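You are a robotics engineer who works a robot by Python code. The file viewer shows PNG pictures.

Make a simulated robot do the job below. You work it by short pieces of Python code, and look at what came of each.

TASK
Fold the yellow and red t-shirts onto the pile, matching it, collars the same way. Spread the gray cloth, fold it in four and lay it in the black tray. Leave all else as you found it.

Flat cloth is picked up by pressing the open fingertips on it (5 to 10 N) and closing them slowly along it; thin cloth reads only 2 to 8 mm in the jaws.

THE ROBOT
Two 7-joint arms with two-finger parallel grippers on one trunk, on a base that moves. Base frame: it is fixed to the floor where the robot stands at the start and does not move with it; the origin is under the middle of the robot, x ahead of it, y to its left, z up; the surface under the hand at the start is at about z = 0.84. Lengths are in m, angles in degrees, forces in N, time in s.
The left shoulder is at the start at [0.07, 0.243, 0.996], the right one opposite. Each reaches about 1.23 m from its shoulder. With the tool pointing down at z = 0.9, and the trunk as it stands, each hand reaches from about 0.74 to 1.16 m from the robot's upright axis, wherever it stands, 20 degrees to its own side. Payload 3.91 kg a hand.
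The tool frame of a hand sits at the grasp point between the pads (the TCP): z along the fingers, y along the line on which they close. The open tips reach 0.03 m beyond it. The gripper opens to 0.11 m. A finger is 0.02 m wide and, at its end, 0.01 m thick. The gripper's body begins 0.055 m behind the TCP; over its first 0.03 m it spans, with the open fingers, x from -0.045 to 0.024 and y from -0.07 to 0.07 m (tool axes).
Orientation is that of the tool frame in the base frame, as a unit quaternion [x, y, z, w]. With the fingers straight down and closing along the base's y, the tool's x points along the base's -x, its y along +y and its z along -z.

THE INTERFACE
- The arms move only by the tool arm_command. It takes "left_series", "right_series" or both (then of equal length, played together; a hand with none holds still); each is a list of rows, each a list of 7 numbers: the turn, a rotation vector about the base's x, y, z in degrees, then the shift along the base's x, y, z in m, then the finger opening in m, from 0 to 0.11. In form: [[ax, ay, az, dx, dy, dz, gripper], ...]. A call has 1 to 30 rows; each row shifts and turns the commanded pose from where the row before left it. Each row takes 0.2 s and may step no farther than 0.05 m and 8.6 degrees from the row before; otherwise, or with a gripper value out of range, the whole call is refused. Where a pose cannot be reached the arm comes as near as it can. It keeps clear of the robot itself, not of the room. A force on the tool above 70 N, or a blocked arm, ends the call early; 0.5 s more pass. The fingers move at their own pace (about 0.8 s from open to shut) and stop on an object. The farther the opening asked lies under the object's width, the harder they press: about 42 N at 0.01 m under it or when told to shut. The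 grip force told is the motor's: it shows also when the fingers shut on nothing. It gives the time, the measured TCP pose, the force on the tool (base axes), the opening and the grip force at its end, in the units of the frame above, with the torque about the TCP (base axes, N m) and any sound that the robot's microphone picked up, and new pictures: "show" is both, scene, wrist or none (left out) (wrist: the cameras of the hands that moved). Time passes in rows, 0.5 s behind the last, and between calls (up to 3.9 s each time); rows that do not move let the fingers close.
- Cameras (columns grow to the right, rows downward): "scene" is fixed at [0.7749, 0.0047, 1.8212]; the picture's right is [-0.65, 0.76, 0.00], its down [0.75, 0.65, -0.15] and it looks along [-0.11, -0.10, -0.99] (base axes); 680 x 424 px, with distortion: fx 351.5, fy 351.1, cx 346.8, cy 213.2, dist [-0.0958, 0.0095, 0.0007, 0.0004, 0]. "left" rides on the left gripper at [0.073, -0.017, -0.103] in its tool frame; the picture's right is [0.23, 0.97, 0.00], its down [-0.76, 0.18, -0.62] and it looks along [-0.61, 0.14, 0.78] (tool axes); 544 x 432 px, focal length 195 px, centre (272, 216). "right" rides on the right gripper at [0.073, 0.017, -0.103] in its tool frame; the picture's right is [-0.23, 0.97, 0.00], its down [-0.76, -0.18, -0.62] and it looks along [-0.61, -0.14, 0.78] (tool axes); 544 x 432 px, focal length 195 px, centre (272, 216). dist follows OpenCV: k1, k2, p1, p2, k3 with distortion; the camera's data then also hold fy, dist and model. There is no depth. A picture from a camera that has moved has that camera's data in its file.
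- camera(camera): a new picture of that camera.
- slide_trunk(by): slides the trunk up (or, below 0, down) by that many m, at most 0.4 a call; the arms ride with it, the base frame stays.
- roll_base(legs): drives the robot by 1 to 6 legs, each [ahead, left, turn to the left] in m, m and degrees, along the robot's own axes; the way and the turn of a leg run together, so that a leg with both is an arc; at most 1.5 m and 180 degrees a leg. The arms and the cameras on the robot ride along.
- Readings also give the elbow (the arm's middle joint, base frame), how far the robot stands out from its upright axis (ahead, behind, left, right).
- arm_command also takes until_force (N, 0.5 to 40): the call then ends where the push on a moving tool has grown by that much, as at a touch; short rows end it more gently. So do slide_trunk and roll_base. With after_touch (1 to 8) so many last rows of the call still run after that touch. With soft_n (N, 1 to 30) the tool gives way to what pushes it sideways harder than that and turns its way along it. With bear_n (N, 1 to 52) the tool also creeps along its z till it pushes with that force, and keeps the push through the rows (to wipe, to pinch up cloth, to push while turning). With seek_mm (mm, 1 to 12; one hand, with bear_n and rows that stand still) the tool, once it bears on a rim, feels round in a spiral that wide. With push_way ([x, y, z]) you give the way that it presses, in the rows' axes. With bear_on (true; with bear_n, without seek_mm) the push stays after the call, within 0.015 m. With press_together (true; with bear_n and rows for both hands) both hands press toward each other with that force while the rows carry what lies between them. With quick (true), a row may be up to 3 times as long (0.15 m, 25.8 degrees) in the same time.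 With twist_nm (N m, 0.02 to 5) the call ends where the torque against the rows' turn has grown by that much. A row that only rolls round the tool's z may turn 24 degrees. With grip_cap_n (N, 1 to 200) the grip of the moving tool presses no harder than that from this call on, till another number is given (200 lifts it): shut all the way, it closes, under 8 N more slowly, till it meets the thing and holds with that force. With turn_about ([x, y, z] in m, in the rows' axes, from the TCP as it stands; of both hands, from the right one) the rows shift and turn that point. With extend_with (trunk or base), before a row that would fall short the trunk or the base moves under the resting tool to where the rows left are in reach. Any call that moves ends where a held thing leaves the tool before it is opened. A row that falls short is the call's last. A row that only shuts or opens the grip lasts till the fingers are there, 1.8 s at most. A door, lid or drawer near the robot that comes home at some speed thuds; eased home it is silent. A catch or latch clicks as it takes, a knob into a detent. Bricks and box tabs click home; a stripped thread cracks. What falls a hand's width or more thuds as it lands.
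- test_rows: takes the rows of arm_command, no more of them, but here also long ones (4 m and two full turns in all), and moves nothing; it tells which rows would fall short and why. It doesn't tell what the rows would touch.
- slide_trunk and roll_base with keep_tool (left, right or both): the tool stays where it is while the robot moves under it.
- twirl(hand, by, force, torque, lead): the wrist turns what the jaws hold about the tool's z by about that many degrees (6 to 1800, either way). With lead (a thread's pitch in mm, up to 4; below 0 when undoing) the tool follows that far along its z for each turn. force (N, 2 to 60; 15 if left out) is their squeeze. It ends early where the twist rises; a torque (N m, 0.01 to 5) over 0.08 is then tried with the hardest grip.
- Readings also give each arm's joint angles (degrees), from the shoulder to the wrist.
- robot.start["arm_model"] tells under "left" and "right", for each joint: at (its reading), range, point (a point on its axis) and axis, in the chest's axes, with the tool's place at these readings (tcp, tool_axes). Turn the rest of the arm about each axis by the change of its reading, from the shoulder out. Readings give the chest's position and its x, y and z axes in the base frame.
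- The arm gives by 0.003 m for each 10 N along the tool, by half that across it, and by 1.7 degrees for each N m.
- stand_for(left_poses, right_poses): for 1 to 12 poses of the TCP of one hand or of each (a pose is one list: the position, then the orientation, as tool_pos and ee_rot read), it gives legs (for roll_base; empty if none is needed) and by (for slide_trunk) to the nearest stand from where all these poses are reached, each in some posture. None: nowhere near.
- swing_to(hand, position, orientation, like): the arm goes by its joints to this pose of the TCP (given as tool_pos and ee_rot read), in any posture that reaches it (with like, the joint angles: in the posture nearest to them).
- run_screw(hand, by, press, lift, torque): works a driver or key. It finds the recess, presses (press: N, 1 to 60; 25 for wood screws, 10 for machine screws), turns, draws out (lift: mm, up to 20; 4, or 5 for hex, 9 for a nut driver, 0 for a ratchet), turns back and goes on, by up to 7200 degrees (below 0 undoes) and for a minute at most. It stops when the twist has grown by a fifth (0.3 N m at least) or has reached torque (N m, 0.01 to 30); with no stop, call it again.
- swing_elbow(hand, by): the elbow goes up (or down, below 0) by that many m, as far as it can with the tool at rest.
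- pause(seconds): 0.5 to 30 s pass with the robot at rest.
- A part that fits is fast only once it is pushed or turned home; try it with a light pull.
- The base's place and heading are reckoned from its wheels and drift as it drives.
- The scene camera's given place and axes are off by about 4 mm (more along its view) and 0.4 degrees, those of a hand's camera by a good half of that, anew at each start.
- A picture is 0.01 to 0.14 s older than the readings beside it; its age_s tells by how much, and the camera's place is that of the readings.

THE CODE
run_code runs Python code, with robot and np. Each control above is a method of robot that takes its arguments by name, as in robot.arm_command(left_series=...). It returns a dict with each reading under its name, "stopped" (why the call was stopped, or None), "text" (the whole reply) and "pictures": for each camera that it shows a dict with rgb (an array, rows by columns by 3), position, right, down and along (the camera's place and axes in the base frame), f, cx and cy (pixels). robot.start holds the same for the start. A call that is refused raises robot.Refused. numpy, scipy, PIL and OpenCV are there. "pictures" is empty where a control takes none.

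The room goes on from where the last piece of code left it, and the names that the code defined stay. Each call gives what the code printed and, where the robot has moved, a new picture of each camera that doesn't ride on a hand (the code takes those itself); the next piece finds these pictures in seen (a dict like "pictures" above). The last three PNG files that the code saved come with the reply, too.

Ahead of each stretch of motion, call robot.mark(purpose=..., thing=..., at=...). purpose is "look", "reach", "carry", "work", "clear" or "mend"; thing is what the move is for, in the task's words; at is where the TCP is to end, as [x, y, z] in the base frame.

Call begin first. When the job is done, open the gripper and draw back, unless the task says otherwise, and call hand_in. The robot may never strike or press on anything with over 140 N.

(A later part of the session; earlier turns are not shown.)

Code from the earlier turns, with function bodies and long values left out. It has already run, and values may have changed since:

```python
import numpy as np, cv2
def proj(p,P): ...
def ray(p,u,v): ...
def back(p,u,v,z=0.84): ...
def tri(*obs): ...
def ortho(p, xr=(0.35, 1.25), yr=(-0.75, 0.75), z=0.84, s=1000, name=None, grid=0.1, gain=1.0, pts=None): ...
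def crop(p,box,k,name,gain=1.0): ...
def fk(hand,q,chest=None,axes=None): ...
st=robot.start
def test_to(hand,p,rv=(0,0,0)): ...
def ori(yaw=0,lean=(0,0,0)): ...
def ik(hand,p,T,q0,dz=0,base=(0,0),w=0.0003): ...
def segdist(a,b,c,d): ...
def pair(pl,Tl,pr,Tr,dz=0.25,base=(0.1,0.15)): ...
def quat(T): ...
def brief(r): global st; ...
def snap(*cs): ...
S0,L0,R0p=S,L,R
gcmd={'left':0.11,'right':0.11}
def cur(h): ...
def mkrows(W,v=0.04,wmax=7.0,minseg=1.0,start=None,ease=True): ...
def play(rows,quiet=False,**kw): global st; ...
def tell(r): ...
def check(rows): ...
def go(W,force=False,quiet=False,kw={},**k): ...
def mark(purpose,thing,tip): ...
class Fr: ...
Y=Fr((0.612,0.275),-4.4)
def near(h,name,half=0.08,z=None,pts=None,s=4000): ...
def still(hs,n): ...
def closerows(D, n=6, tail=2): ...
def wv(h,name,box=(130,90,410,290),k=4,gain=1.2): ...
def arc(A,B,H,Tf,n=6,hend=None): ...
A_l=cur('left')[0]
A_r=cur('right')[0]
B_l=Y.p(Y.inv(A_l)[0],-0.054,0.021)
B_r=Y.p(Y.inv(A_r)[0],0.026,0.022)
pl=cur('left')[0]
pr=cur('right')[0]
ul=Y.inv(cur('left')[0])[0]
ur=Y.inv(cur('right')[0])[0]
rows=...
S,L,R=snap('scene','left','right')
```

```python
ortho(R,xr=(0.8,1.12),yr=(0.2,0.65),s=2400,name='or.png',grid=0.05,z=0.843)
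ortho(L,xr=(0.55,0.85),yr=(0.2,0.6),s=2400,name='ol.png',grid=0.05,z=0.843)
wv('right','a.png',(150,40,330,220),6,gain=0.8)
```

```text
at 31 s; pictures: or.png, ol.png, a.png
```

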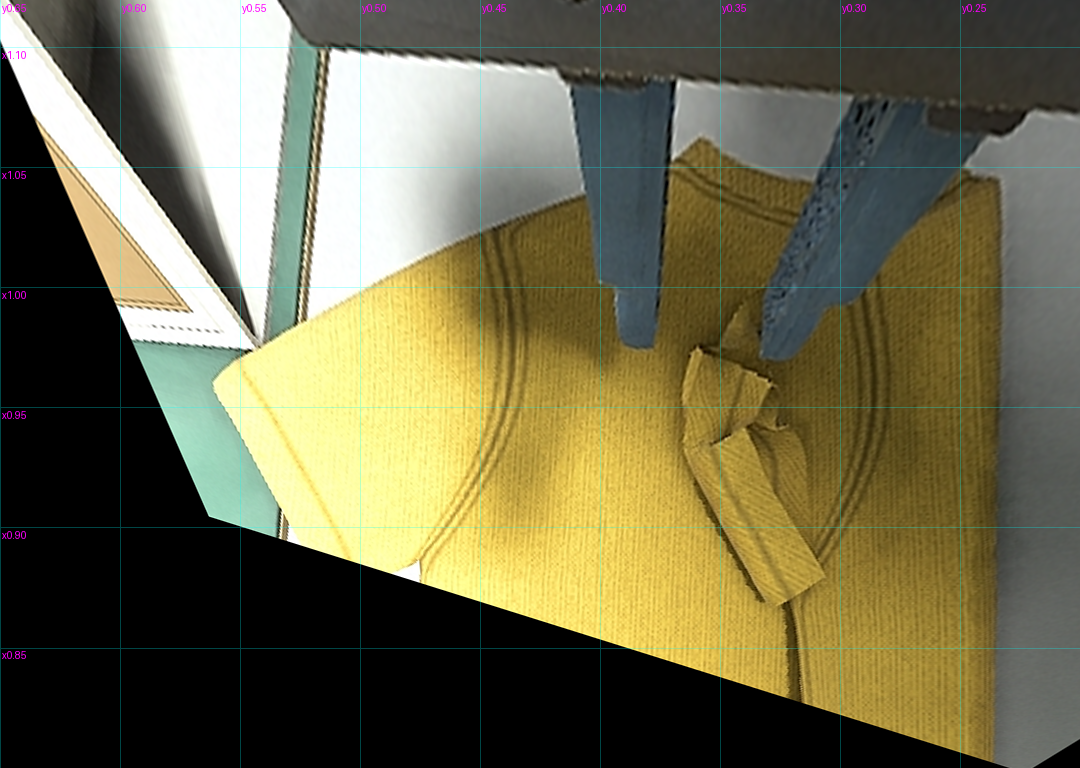

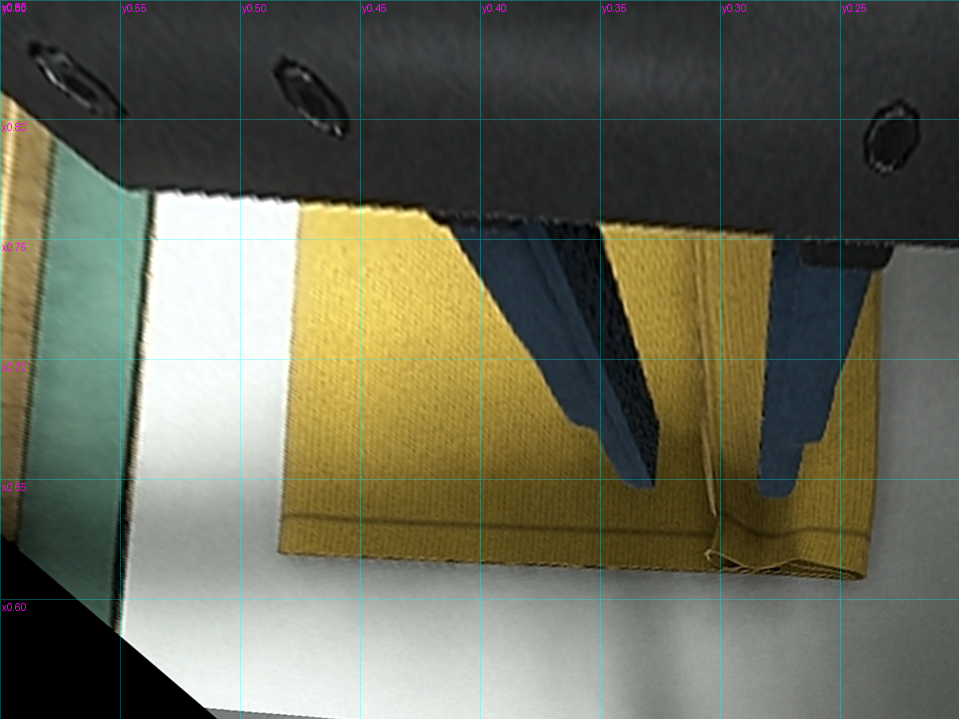

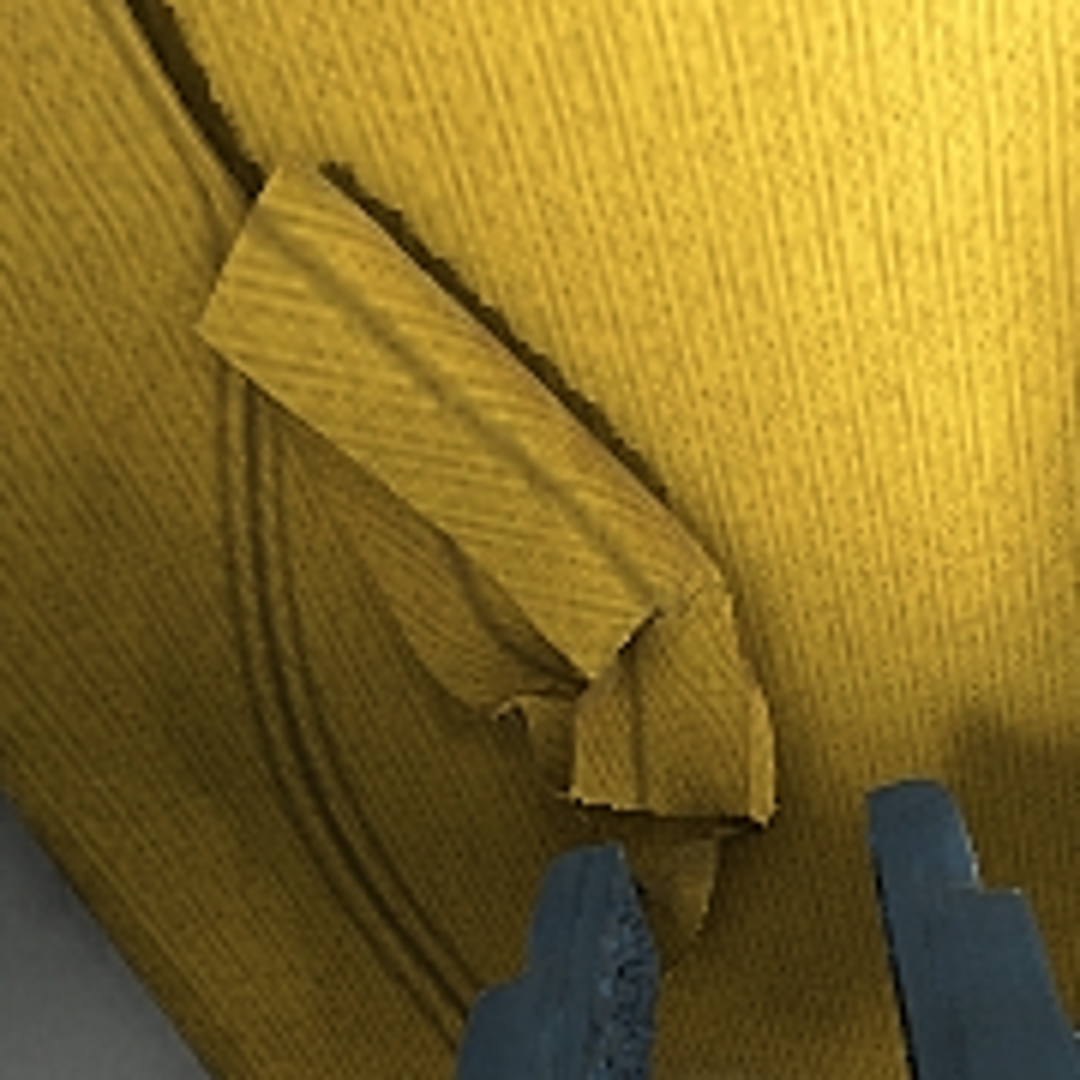

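```python
wv('right','a.png',(344,0,544,432),3,gain=0.8)
crop(L0,(400,150,544,432),4,'b.png',gain=0.6)
ortho(L0,xr=(0.5,1.3),yr=(0.3,1.2),s=1000,name='ol.png',grid=0.1,gain=0.6)
```

```text
at 31 s; pictures: a.png, b.png, ol.png
```

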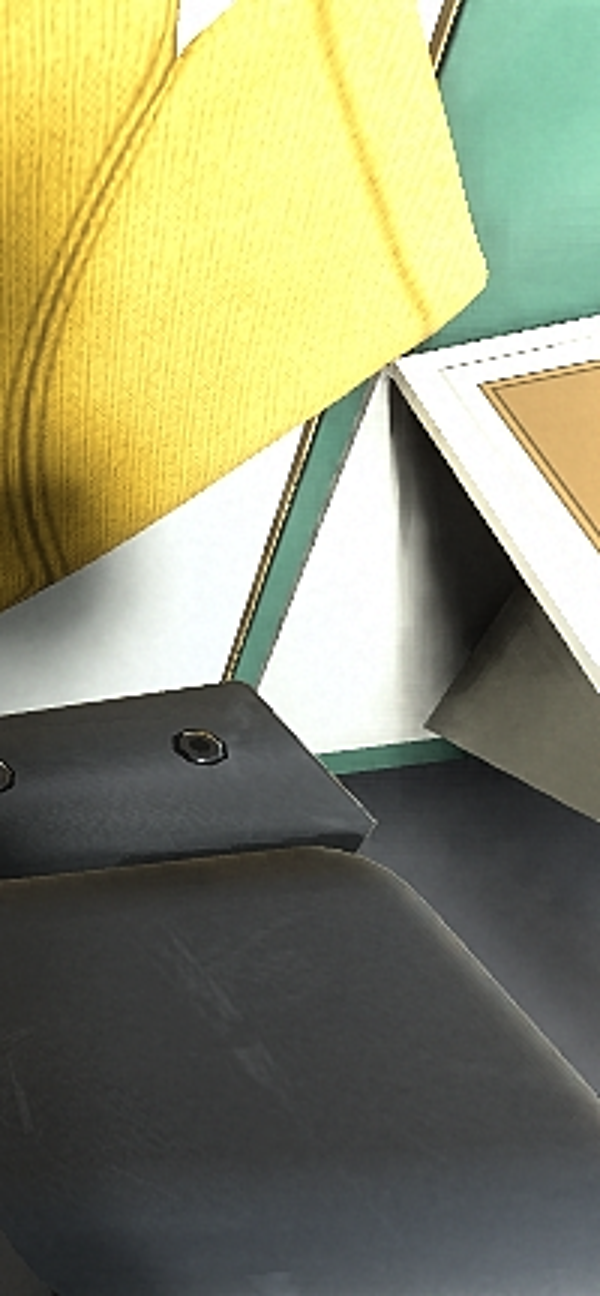

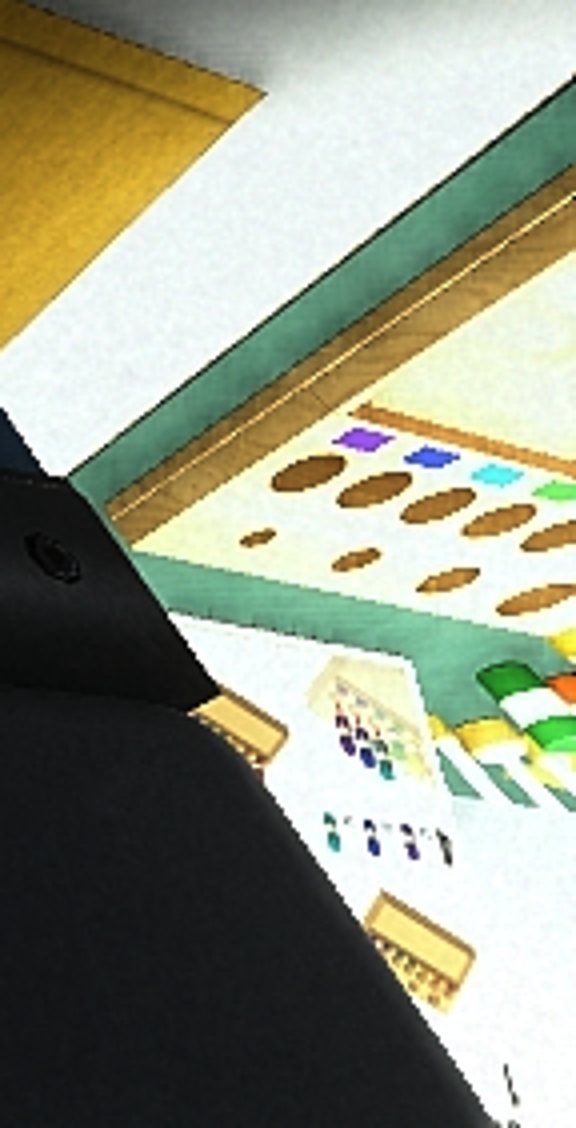

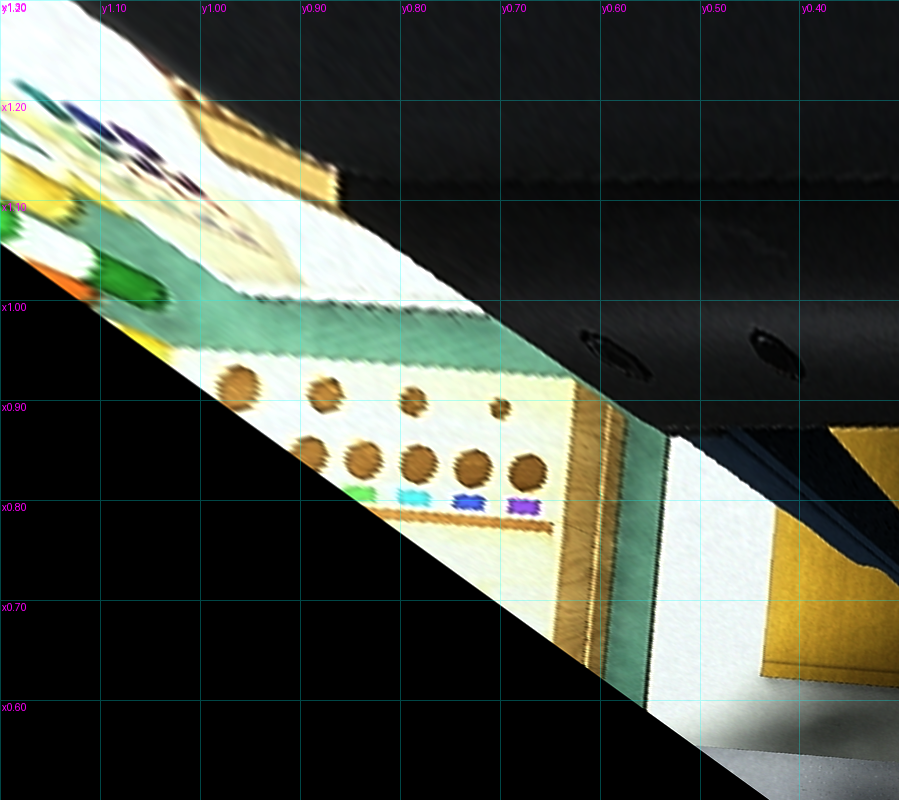

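```python
c0=back(R,474,122.7); d=ray(R,544,233); n=Y.v; t=((c0-R['position'])@n)/(d@n); print(c0,R['position']+t*d)
Y2=Fr((0.615,0.0),-1.5)
print(Y2.inv([0.619,0.485]),Y2.inv([0.61,0.241]),Y2.inv([1.04,0.234]),Y2.inv([0.96,0.561]),Y2.inv([0.886,0.475]))
Wl=[([0.68,0.44,0.95],Y2.T(),0.03),([0.82,0.50,0.95],Y2.T(lu=-5),0.028),([0.93,0.502,0.875],Y2.T(lu=-10),0.028)]
Wr=[([0.90,0.27,0.95],Y2.T(),0.03),([0.68,0.27,0.95],Y2.T(),0.028),([0.638,0.461,0.875],Y2.T(),0.028)]
for a,b in zip(Wl,Wr): pair(np.array(a[0])+[0,0,.03],a[1],np.array(b[0])+[0,0,.03],b[1])
pair([0.76,0.48,0.98],ori(),[0.79,0.25,0.98],ori())
rows=mkrows({'left':Wl,'right':Wr}); print(len(rows['left_series']),check(rows))
```

```text
[0.979 0.546 0.84 ] [1.033 0.542 0.93 ]
[-0.009  0.485] [-0.011  0.241] [0.419 0.245] [0.33 0.57] [0.258 0.482]
[(array([ 88.,  66., -97., 130.,  84., -84.,  63.]), np.float64(0.0)), (array([ 91.,  14., -99.,  86.,  91., -82.,  73.]), np.float64(0.0))] clear 0.278
[(array([ 87.,  63., -95., 113.,  82., -81.,  49.]), np.float64(0.0)), (array([  93.,   18., -101.,  115.,   88.,  -80.,   99.]), np.float64(0.0))] clear 0.261
[(array([ 80.,  55., -93.,  97.,  76., -73.,  43.]), np.float64(0.0)), (array([  84.,   -3., -101.,   99.,   83.,  -81.,  104.]), np.float64(0.0))] clear 0.198
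[(array([ 88.,  64., -96., 119.,  86., -84.,  55.]), np.float64(0.0)), (array([  92.,   19., -100.,  103.,   90.,  -80.,   84.]), np.float64(0.0))] clear 0.232
18 True
at 31 s; pictures: scene
```

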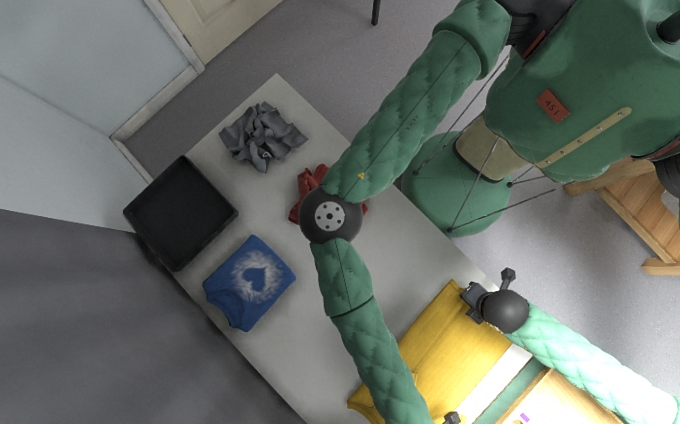

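```python
Wl=[([0.68,0.44,0.93],Y2.T(),0.03),([0.82,0.51,0.93],Y2.T(),0.028),([0.94,0.503,0.872],Y2.T(),0.028)]
Wr=[([0.89,0.29,0.94],Y2.T(),0.03),([0.69,0.29,0.93],Y2.T(),0.028),([0.638,0.461,0.872],Y2.T(),0.028)]
mark('reach','yellow t-shirt',[0.94,0.503,0.842])
go({'left':Wl,'right':Wr},v=0.045)
S,L,R=snap('scene','left','right')
near('left','ol.png',half=0.1,s=3200);near('right','or.png')
```

```text
stopped: None t 35.7 []
  left tip [0.941 0.504 0.872] z [ 0.    0.01 -1.  ] F [-0.3, 0.2, 0.2] w 0.0273 g 0.1 q [  91.   50. -107.   92.   89.  -74.   40.]
  right tip [0.638 0.461 0.872] z [-0.01 -0.   -1.  ] F [-0.1, -0.2, 0.2] w 0.0304 g 0.1 q [ 82.  -2. -99. 100.  80. -83. 105.]
at 36 s; pictures: scene, ol.png, or.png
```

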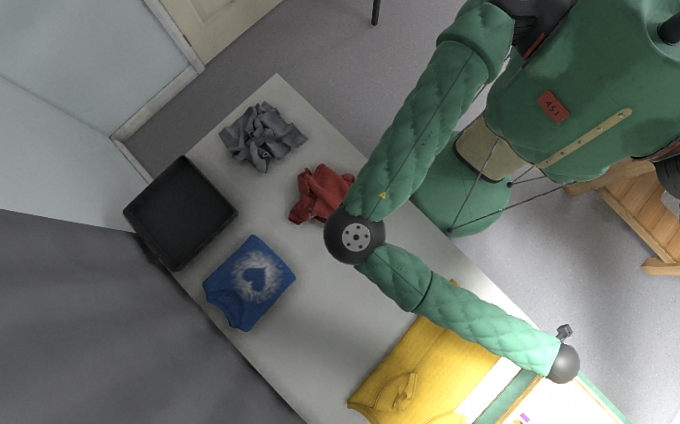

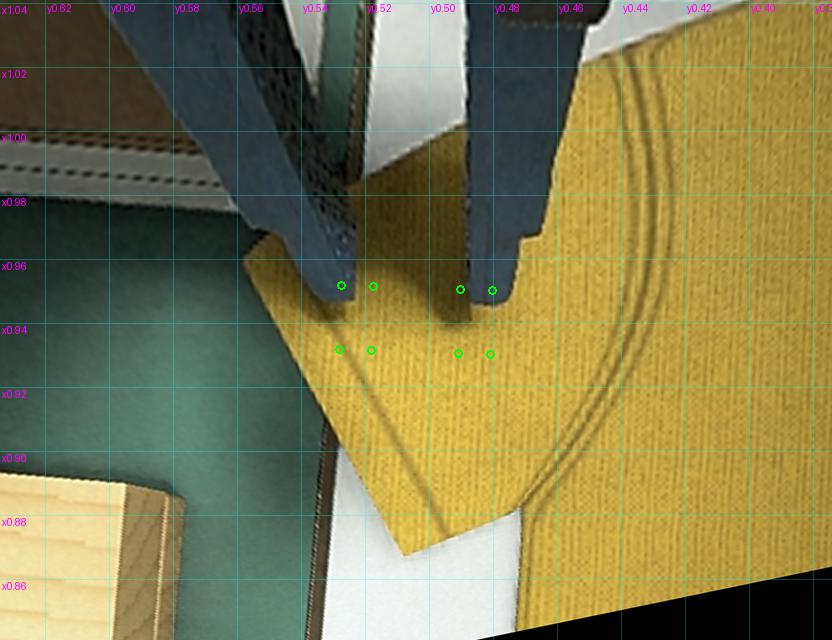

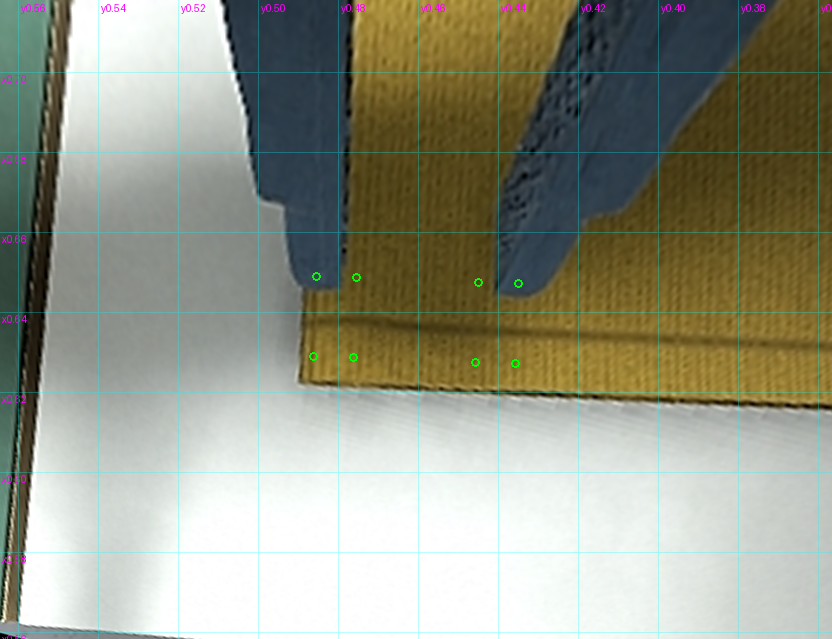

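```python
def pinch(P,shift,n=6,bear=7,hold=3):
    # P: hand -> (tip point just above the cloth, T)
    go({h:[(p,T,None)] for h,(p,T) in P.items()},v=0.02,ease=False,quiet=True)
    rows=closerows(shift,n)
    for k in rows: rows[k]=[[0,0,0,0,0,0,gcmd[k.split('_')[0]]]]*hold
    r=play(rows,bear_n=bear,quiet=True)
    for _ in range(3):
        if min(abs(st[h+'_ft_force'][2]) for h in P)>0.6*bear: break
        r=play(still(P,2),bear_n=bear,quiet=True)
    print('pressed',[(h,cur(h)[0].round(4),st[h+'_ft_force']) for h in P])
    return play(closerows(shift,n),bear_n=bear)
def hop(A,B,H,Tf,n=6):
    A=np.array(A);B=np.array(B);out=[]
    for k in range(1,n+1):
        s=k/n; P=A+(B-A)*s; P[2]+=H*np.sin(np.pi*s); out.append((P,Tf(s),None))
    return out
r=pinch({'left':([0.941,0.500,0.846],Y2.T()),'right':([0.639,0.464,0.846],Y2.T())},{'left':-Y2.v*0.013,'right':-Y2.v*0.014})
assert st['left_gripper_width']>0.001 and st['right_gripper_width']>0.001
A_l=cur('left')[0];A_r=cur('right')[0]
B_l=np.array([A_l[0]-0.004,0.338,0.866]);B_r=np.array([A_r[0]-0.001,0.396,0.861])
mark('work','yellow t-shirt',B_l)
r=go({'left':hop(A_l,B_l,0.05,lambda s:Y2.T(lv=-35*s)),'right':hop(A_r,B_r,0.016,lambda s:Y2.T(lv=-35*s))},v=0.028)
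S,L,R=snap('scene','left','right')
wv('left','ol.png',(0,0,544,330),2,0.8);wv('right','or.png',(0,0,544,330),2,0.8)
ortho(S,xr=(0.55,1.15),yr=(0.1,0.6),s=1500,name='o.png',grid=0.05,gain=0.8)
```

```text
pressed [('left', array([0.941, 0.5  , 0.842]), [-0.1, 0.3, 6.8]), ('right', array([0.639, 0.464, 0.842]), [0.5, -0.6, 9.2])]
stopped: None t 39.2 []
  left tip [0.94  0.488 0.842] z [ 0.01 -0.   -1.  ] F [-0.3, 1.5, 6.9] w 0.0039 g 5.1 q [  89.   49. -108.   91.   88.  -71.   41.]
  right tip [0.639 0.451 0.842] z [ 0.  0. -1.] F [-0.4, 1.6, 6.6] w 0.0051 g 4.0 q [  81.   -2. -101.  100.   78.  -81.  104.]
stopped: None t 41.5 []
  left tip [0.936 0.337 0.864] z [ 0.01  0.57 -0.82] F [-0.9, 0.2, 0.5] w 0.002 g 42.4 q [  94.   25. -118.   89.   78.  -95.   64.]
  right tip [0.638 0.395 0.858] z [ 0.02  0.57 -0.82] F [0.2, 1.0, 0.3] w 0.0031 g 42.3 q [ 71.  18. -95. 116.  61. -54. 103.]
at 42 s; pictures: scene, ol.png, or.png, o.png
```

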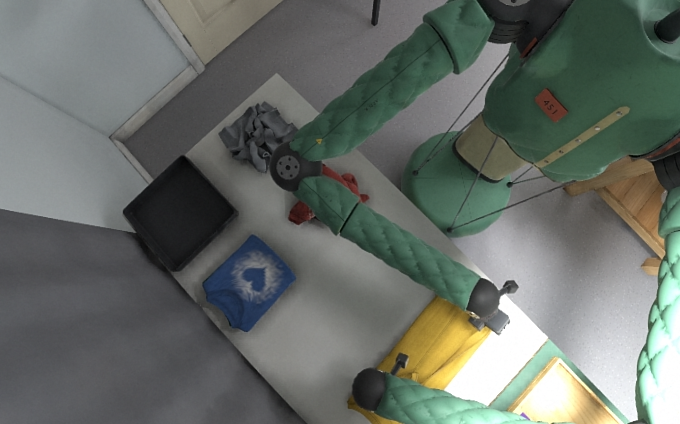

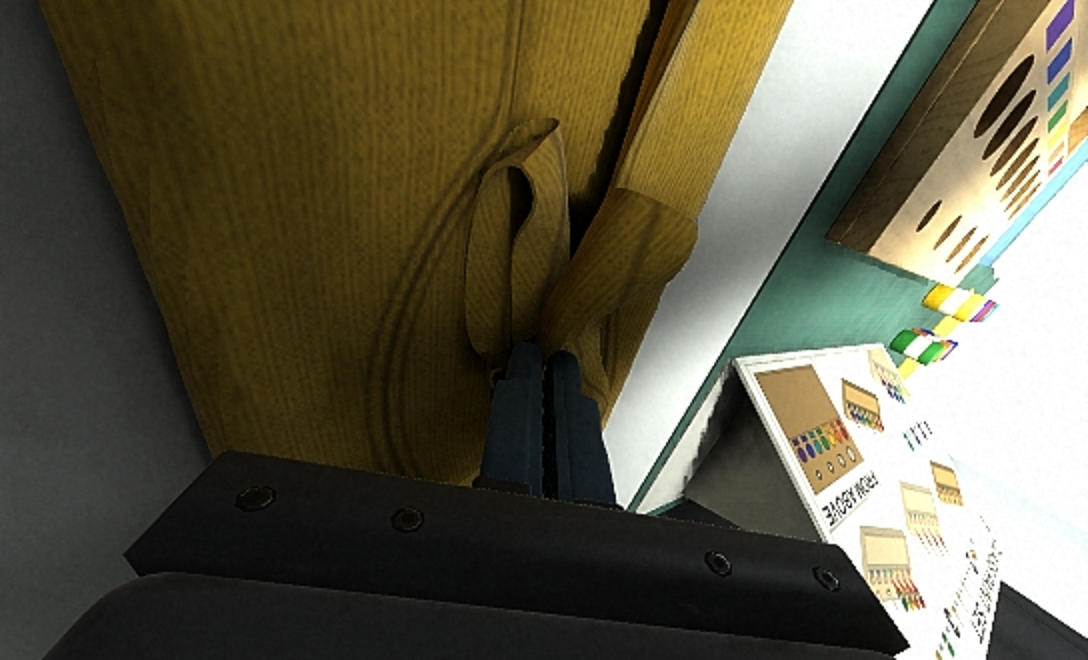

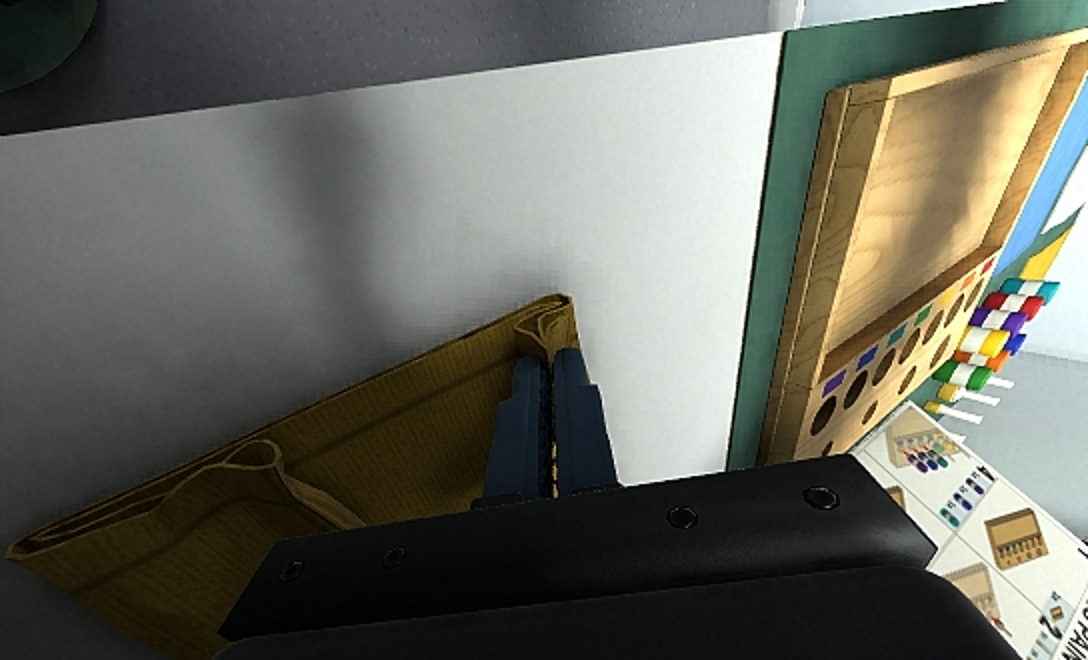

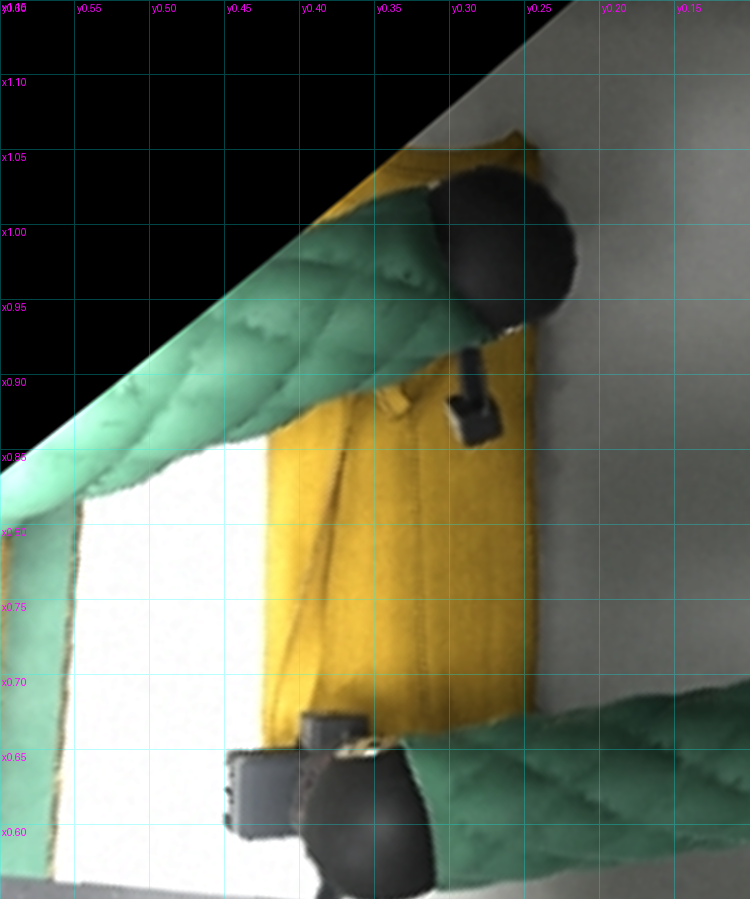

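```python
pl=cur('left')[0];pr=cur('right')[0]
mark('work','yellow t-shirt',pl-Y2.v*0.02)
pl=pl-Y2.v*0.02+[0,0,0.003];pr=pr-Y2.v*0.013+[0,0,0.002]
go({'left':[(pl,None,None)],'right':[(pr,None,None)]},v=0.012,ease=False,quiet=True)
mark('clear','yellow t-shirt',pl-Y2.v*0.08+[0,0,0.06])
def release(D,w=0.02,dist=0.05,rise=0.004,up=0.06,Tend=None,wend=0.03,n=3):
    rows={h+'_series':[[0,0,0,0,0,0,w]]*n for h in D}
    W={};start={}
    for h,d in D.items():
        p,T=cur(h); d=np.array(d,float); start[h]=(p,T,w)
        W[h]=[(p+d*dist+[0,0,rise],None,w),(p+d*(dist+0.02)+[0,0,up],None if Tend is None else Tend[h],wend)]
    r2=mkrows(W,v=[0.018,0.035],start=start,ease=False)
    rows={k:rows[k]+r2[k] for k in rows}
    assert check(rows); return play(rows)
release({'left':-Y2.v,'right':-Y2.v},Tend={'left':Y2.T(lv=-15),'right':Y2.T(lv=-15)})
S,L,R=snap('scene','left','right')
wv('left','ol.png',(0,0,544,330),2,1.2);wv('right','or.png',(0,0,544,330),2,1.2)
ortho(L,xr=(0.8,1.12),yr=(0.15,0.55),s=2400,name='o.png',grid=0.05,z=0.845,gain=1.3)
```

```text
stopped: None t 45.0 []
  left tip [0.933 0.247 0.927] z [ 0.01  0.26 -0.97] F [-0.3, -0.2, 0.4] w 0.0304 g 0.1 q [  94.   27. -106.   91.   86.  -89.   63.]
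  right tip [0.635 0.312 0.92 ] z [ 0.01  0.26 -0.97] F [-0.6, 0.6, -0.3] w 0.0304 g 0.1 q [ 83.  20. -96. 121.  76. -72. 104.]
at 45 s; pictures: scene, ol.png, or.png, o.png
```

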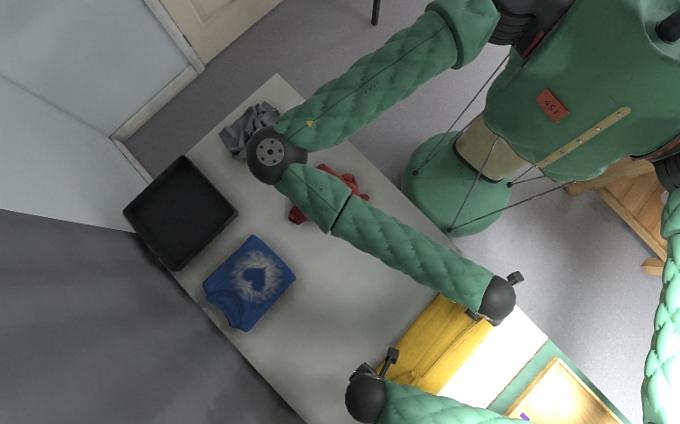

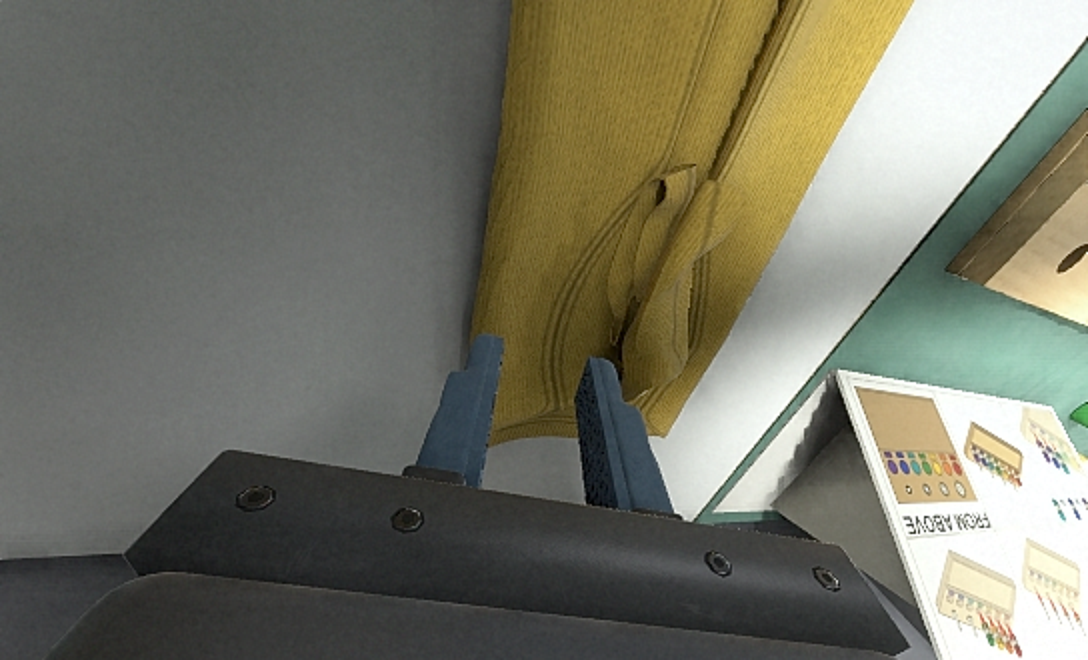

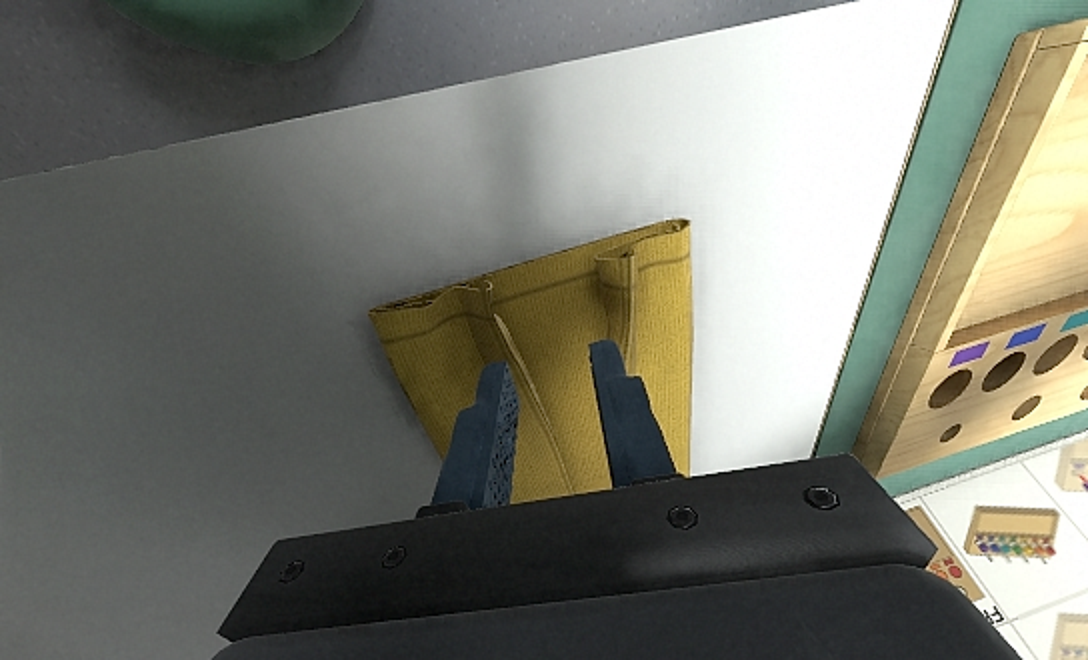

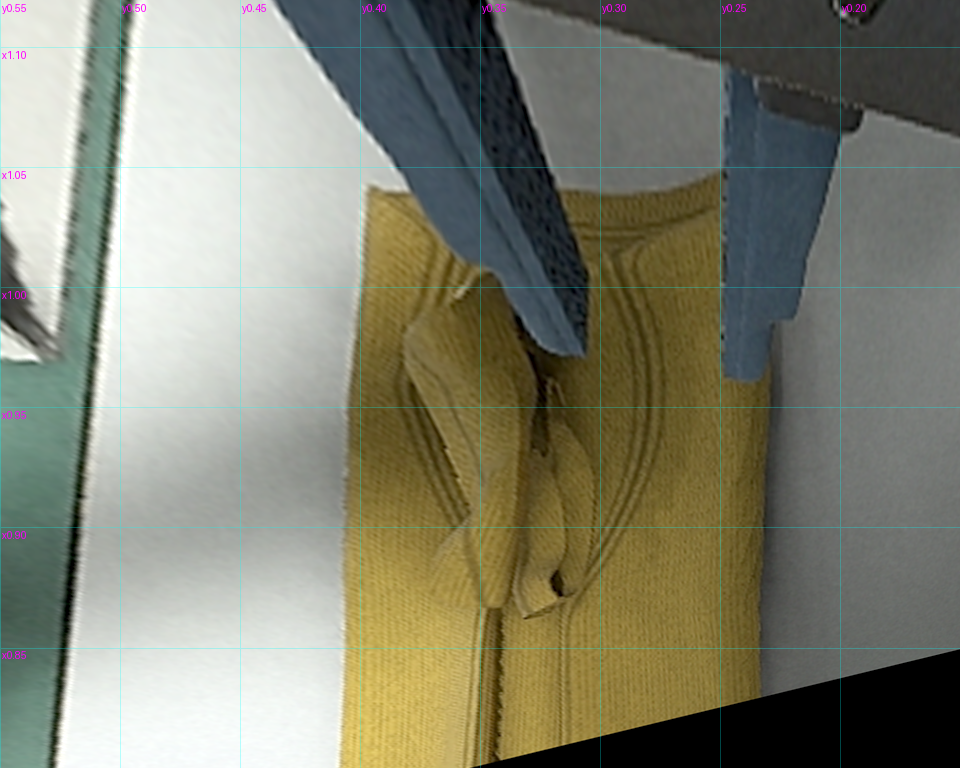

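```python
wv('left','a.png',(260,60,400,220),7,1.4)
crop(S,(330,290,500,424),6,'b.png',0.8)
ortho(R,xr=(0.55,0.85),yr=(0.15,0.55),s=2400,name='o.png',grid=0.05,z=0.845,gain=1.3)
```

```text
at 45 s; pictures: a.png, b.png, o.png
```

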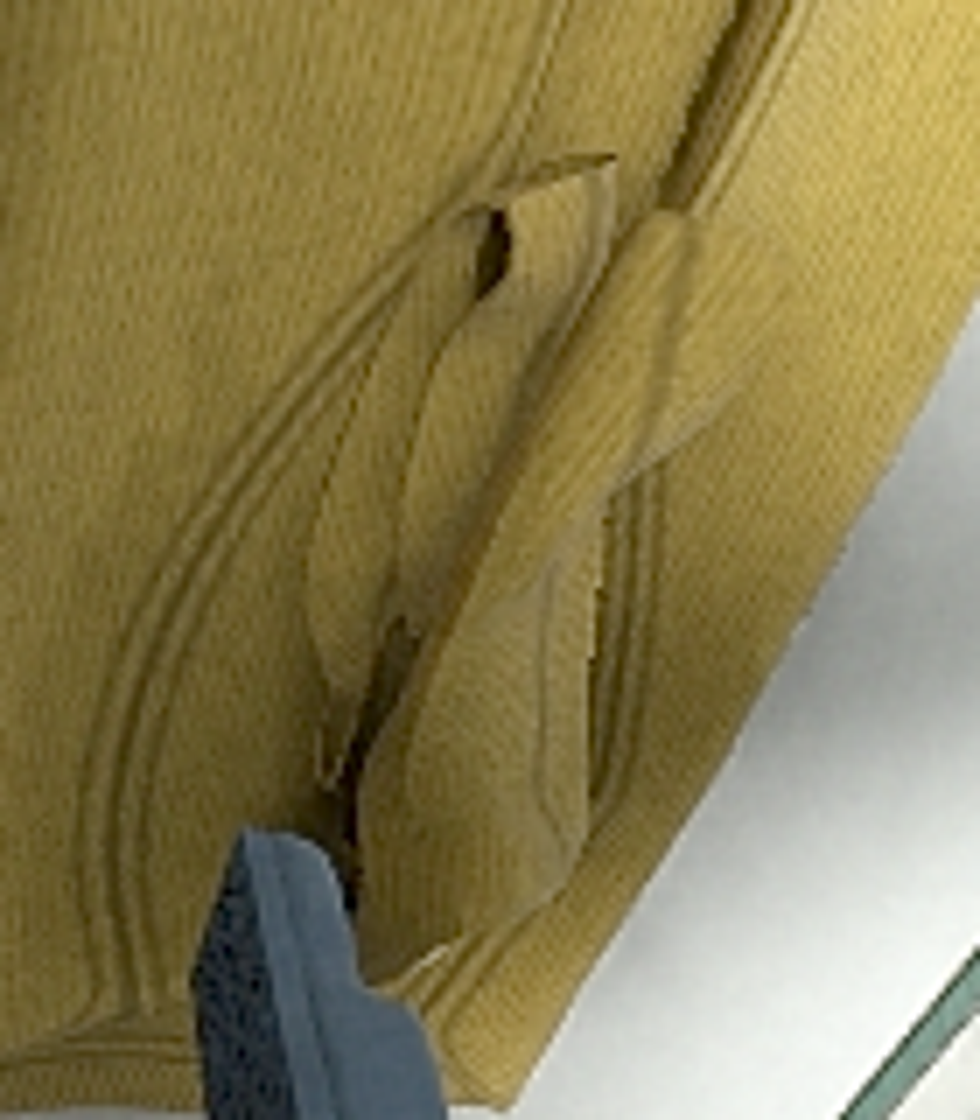

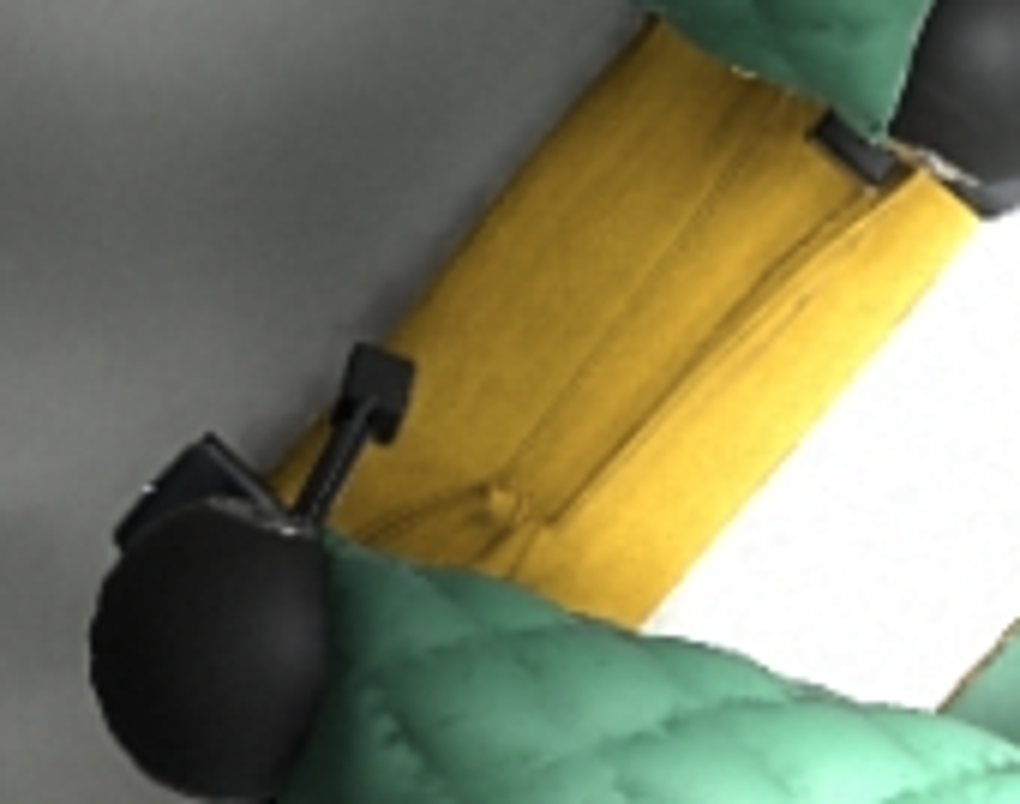

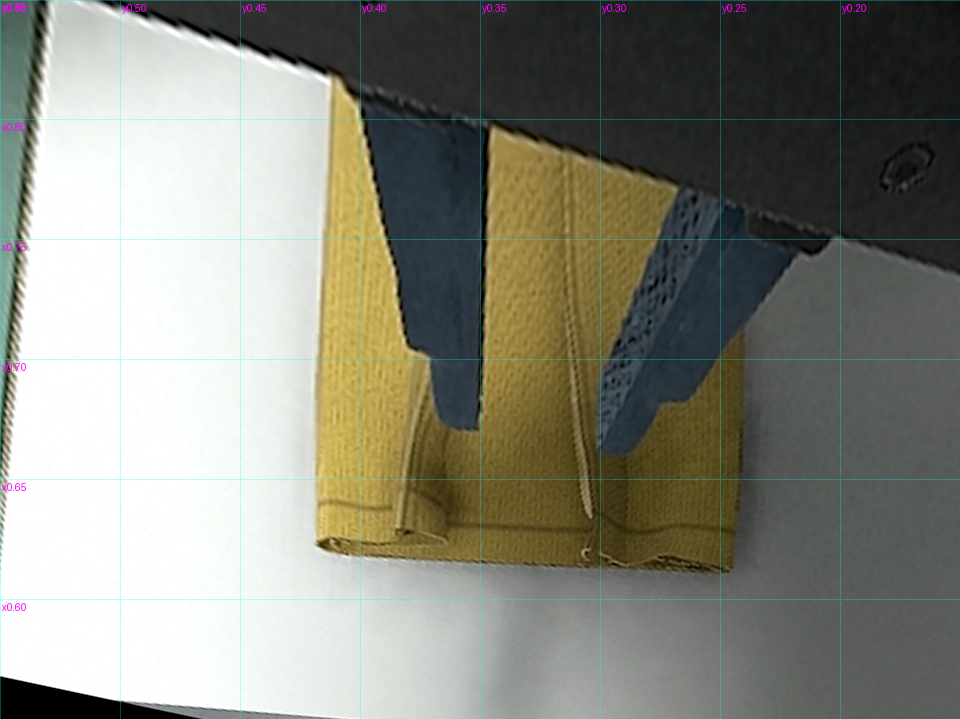

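```python
Y3=Fr((0.615,0.331),-2.0)
TL=Y3.T(-90,lv=4);TR=Y3.T(90,lv=-4)
Wl=[([0.86,0.40,0.95],Y3.T(-45),0.028),(Y3.p(0.04,0.085,0.07),TL,0.028),(Y3.p(0.021,0.072,0.035),TL,0.028)]
Wr=[([0.63,0.24,0.93],Y3.T(50),0.028),(Y3.p(0.02,-0.085,0.06),TR,0.028),(Y3.p(0.021,-0.072,0.035),TR,0.028)]
mark('reach','yellow t-shirt',Y3.p(0.03,0.072,0.003))
go({'left':Wl,'right':Wr},v=[0.04,0.04,0.025])
S,L,R=snap('scene','left','right')
near('left','ol.png',z=0.846);near('right','or.png',z=0.846)
ortho(S,xr=(0.55,1.15),yr=(0.1,0.6),s=1500,name='o.png',grid=0.05,gain=0.8,z=0.845)
```

```text
stopped: None t 49.1 []
  left tip [0.638 0.402 0.874] z [ 0.   -0.07 -1.  ] F [-0.4, 0.0, 0.2] w 0.0273 g 0.1 q [  90.   64. -110.  134.   76.  -72.  -20.]
  right tip [0.634 0.258 0.876] z [-0.    0.07 -1.  ] F [0.0, 0.2, -0.2] w 0.0273 g 0.0 q [  88.   20. -105.  120.   78.  -73.   14.]
at 49 s; pictures: scene, ol.png, or.png, o.png
```

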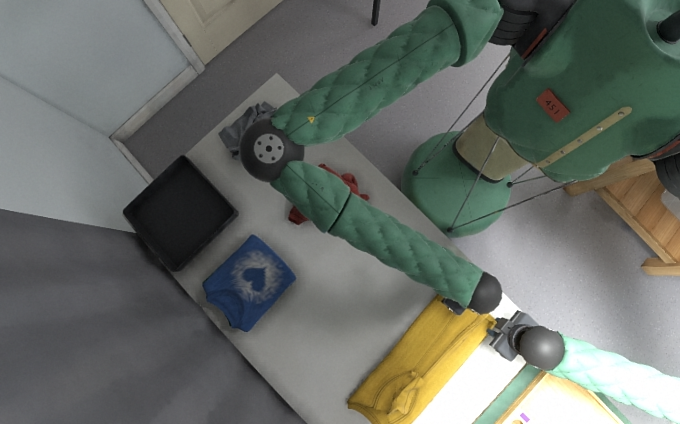

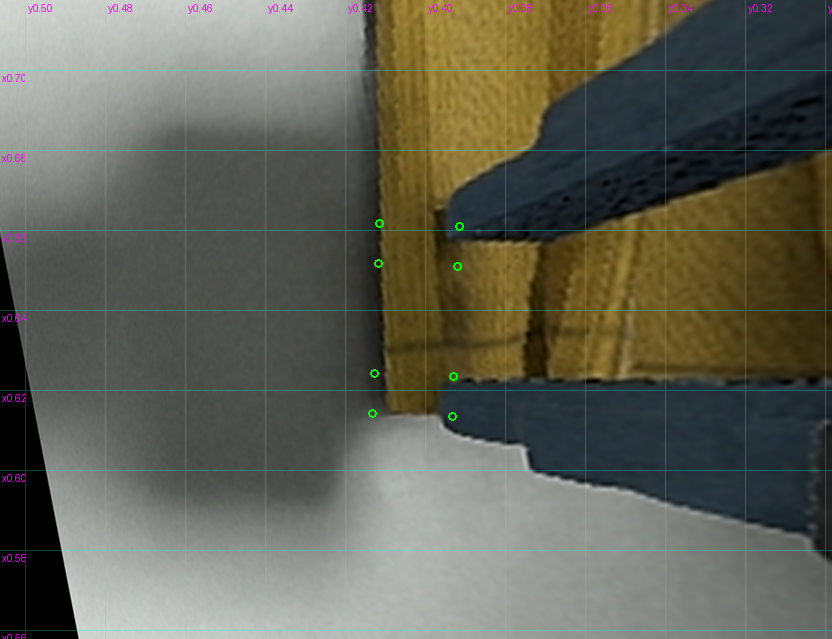

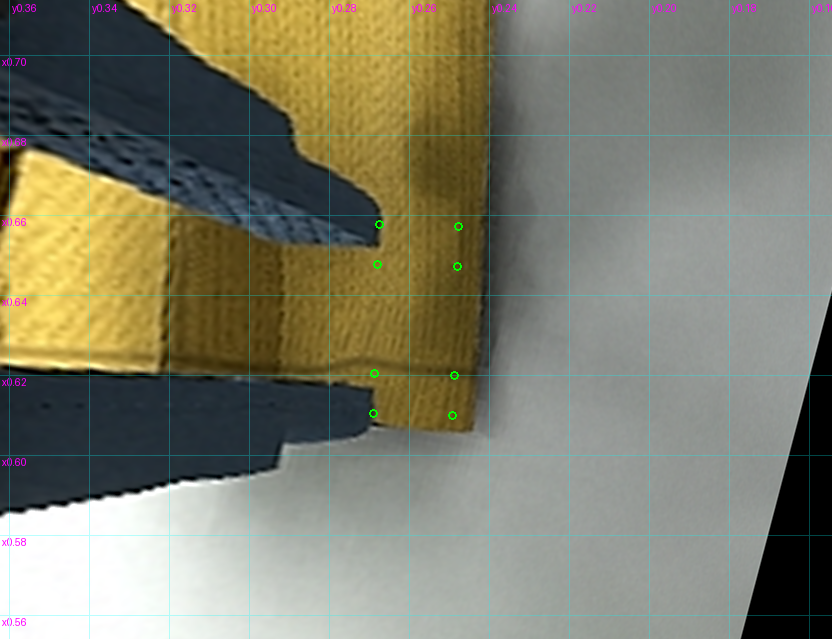

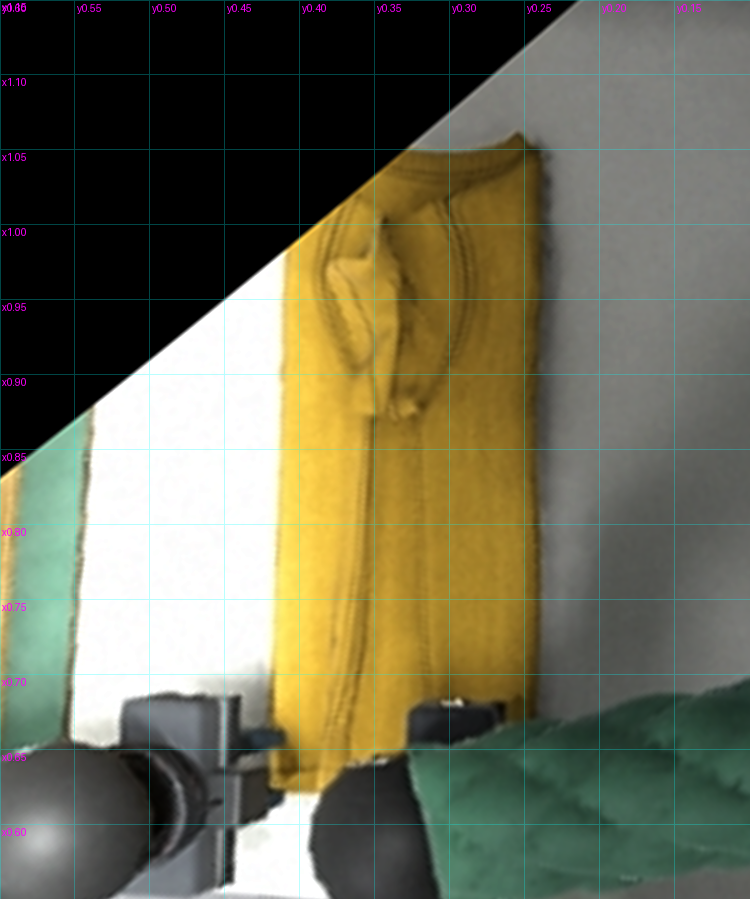

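```python
def closerows(D,n=5,tail=4):
    out={}
    for h,d in D.items():
        w=gcmd[h]; d=np.array(d,float)
        out[h+'_series']=[[0,0,0]+[float(x) for x in d/n]+[float(max(0,w*(1-(k+1)/n)))] for k in range(n)]+[[0,0,0,0,0,0,0.0]]*tail
    return out
r=pinch({'left':([0.638,0.399,0.850],TL),'right':([0.630,0.259,0.850],TR)},{'left':Y3.u*0.011,'right':Y3.u*0.011},n=5)
S,L,R=snap('scene','left','right')
wv('left','ol.png');wv('right','or.png')
```

```text
pressed [('left', array([0.639, 0.399, 0.844]), [-1.5, -0.2, 7.5]), ('right', array([0.63 , 0.26 , 0.845]), [-0.6, 0.0, 5.5])]
stopped: None t 53.6 []
  left tip [0.649 0.398 0.844] z [-0.   -0.08 -1.  ] F [-1.8, 0.7, 7.2] w 0.0035 g 42.1 q [  87.   62. -110.  131.   75.  -70.  -21.]
  right tip [0.641 0.259 0.845] z [-0.    0.07 -1.  ] F [-1.1, -0.1, 5.7] w 0.002 g 41.8 q [  86.   19. -107.  118.   76.  -72.   14.]
at 54 s; pictures: scene, ol.png, or.png
```

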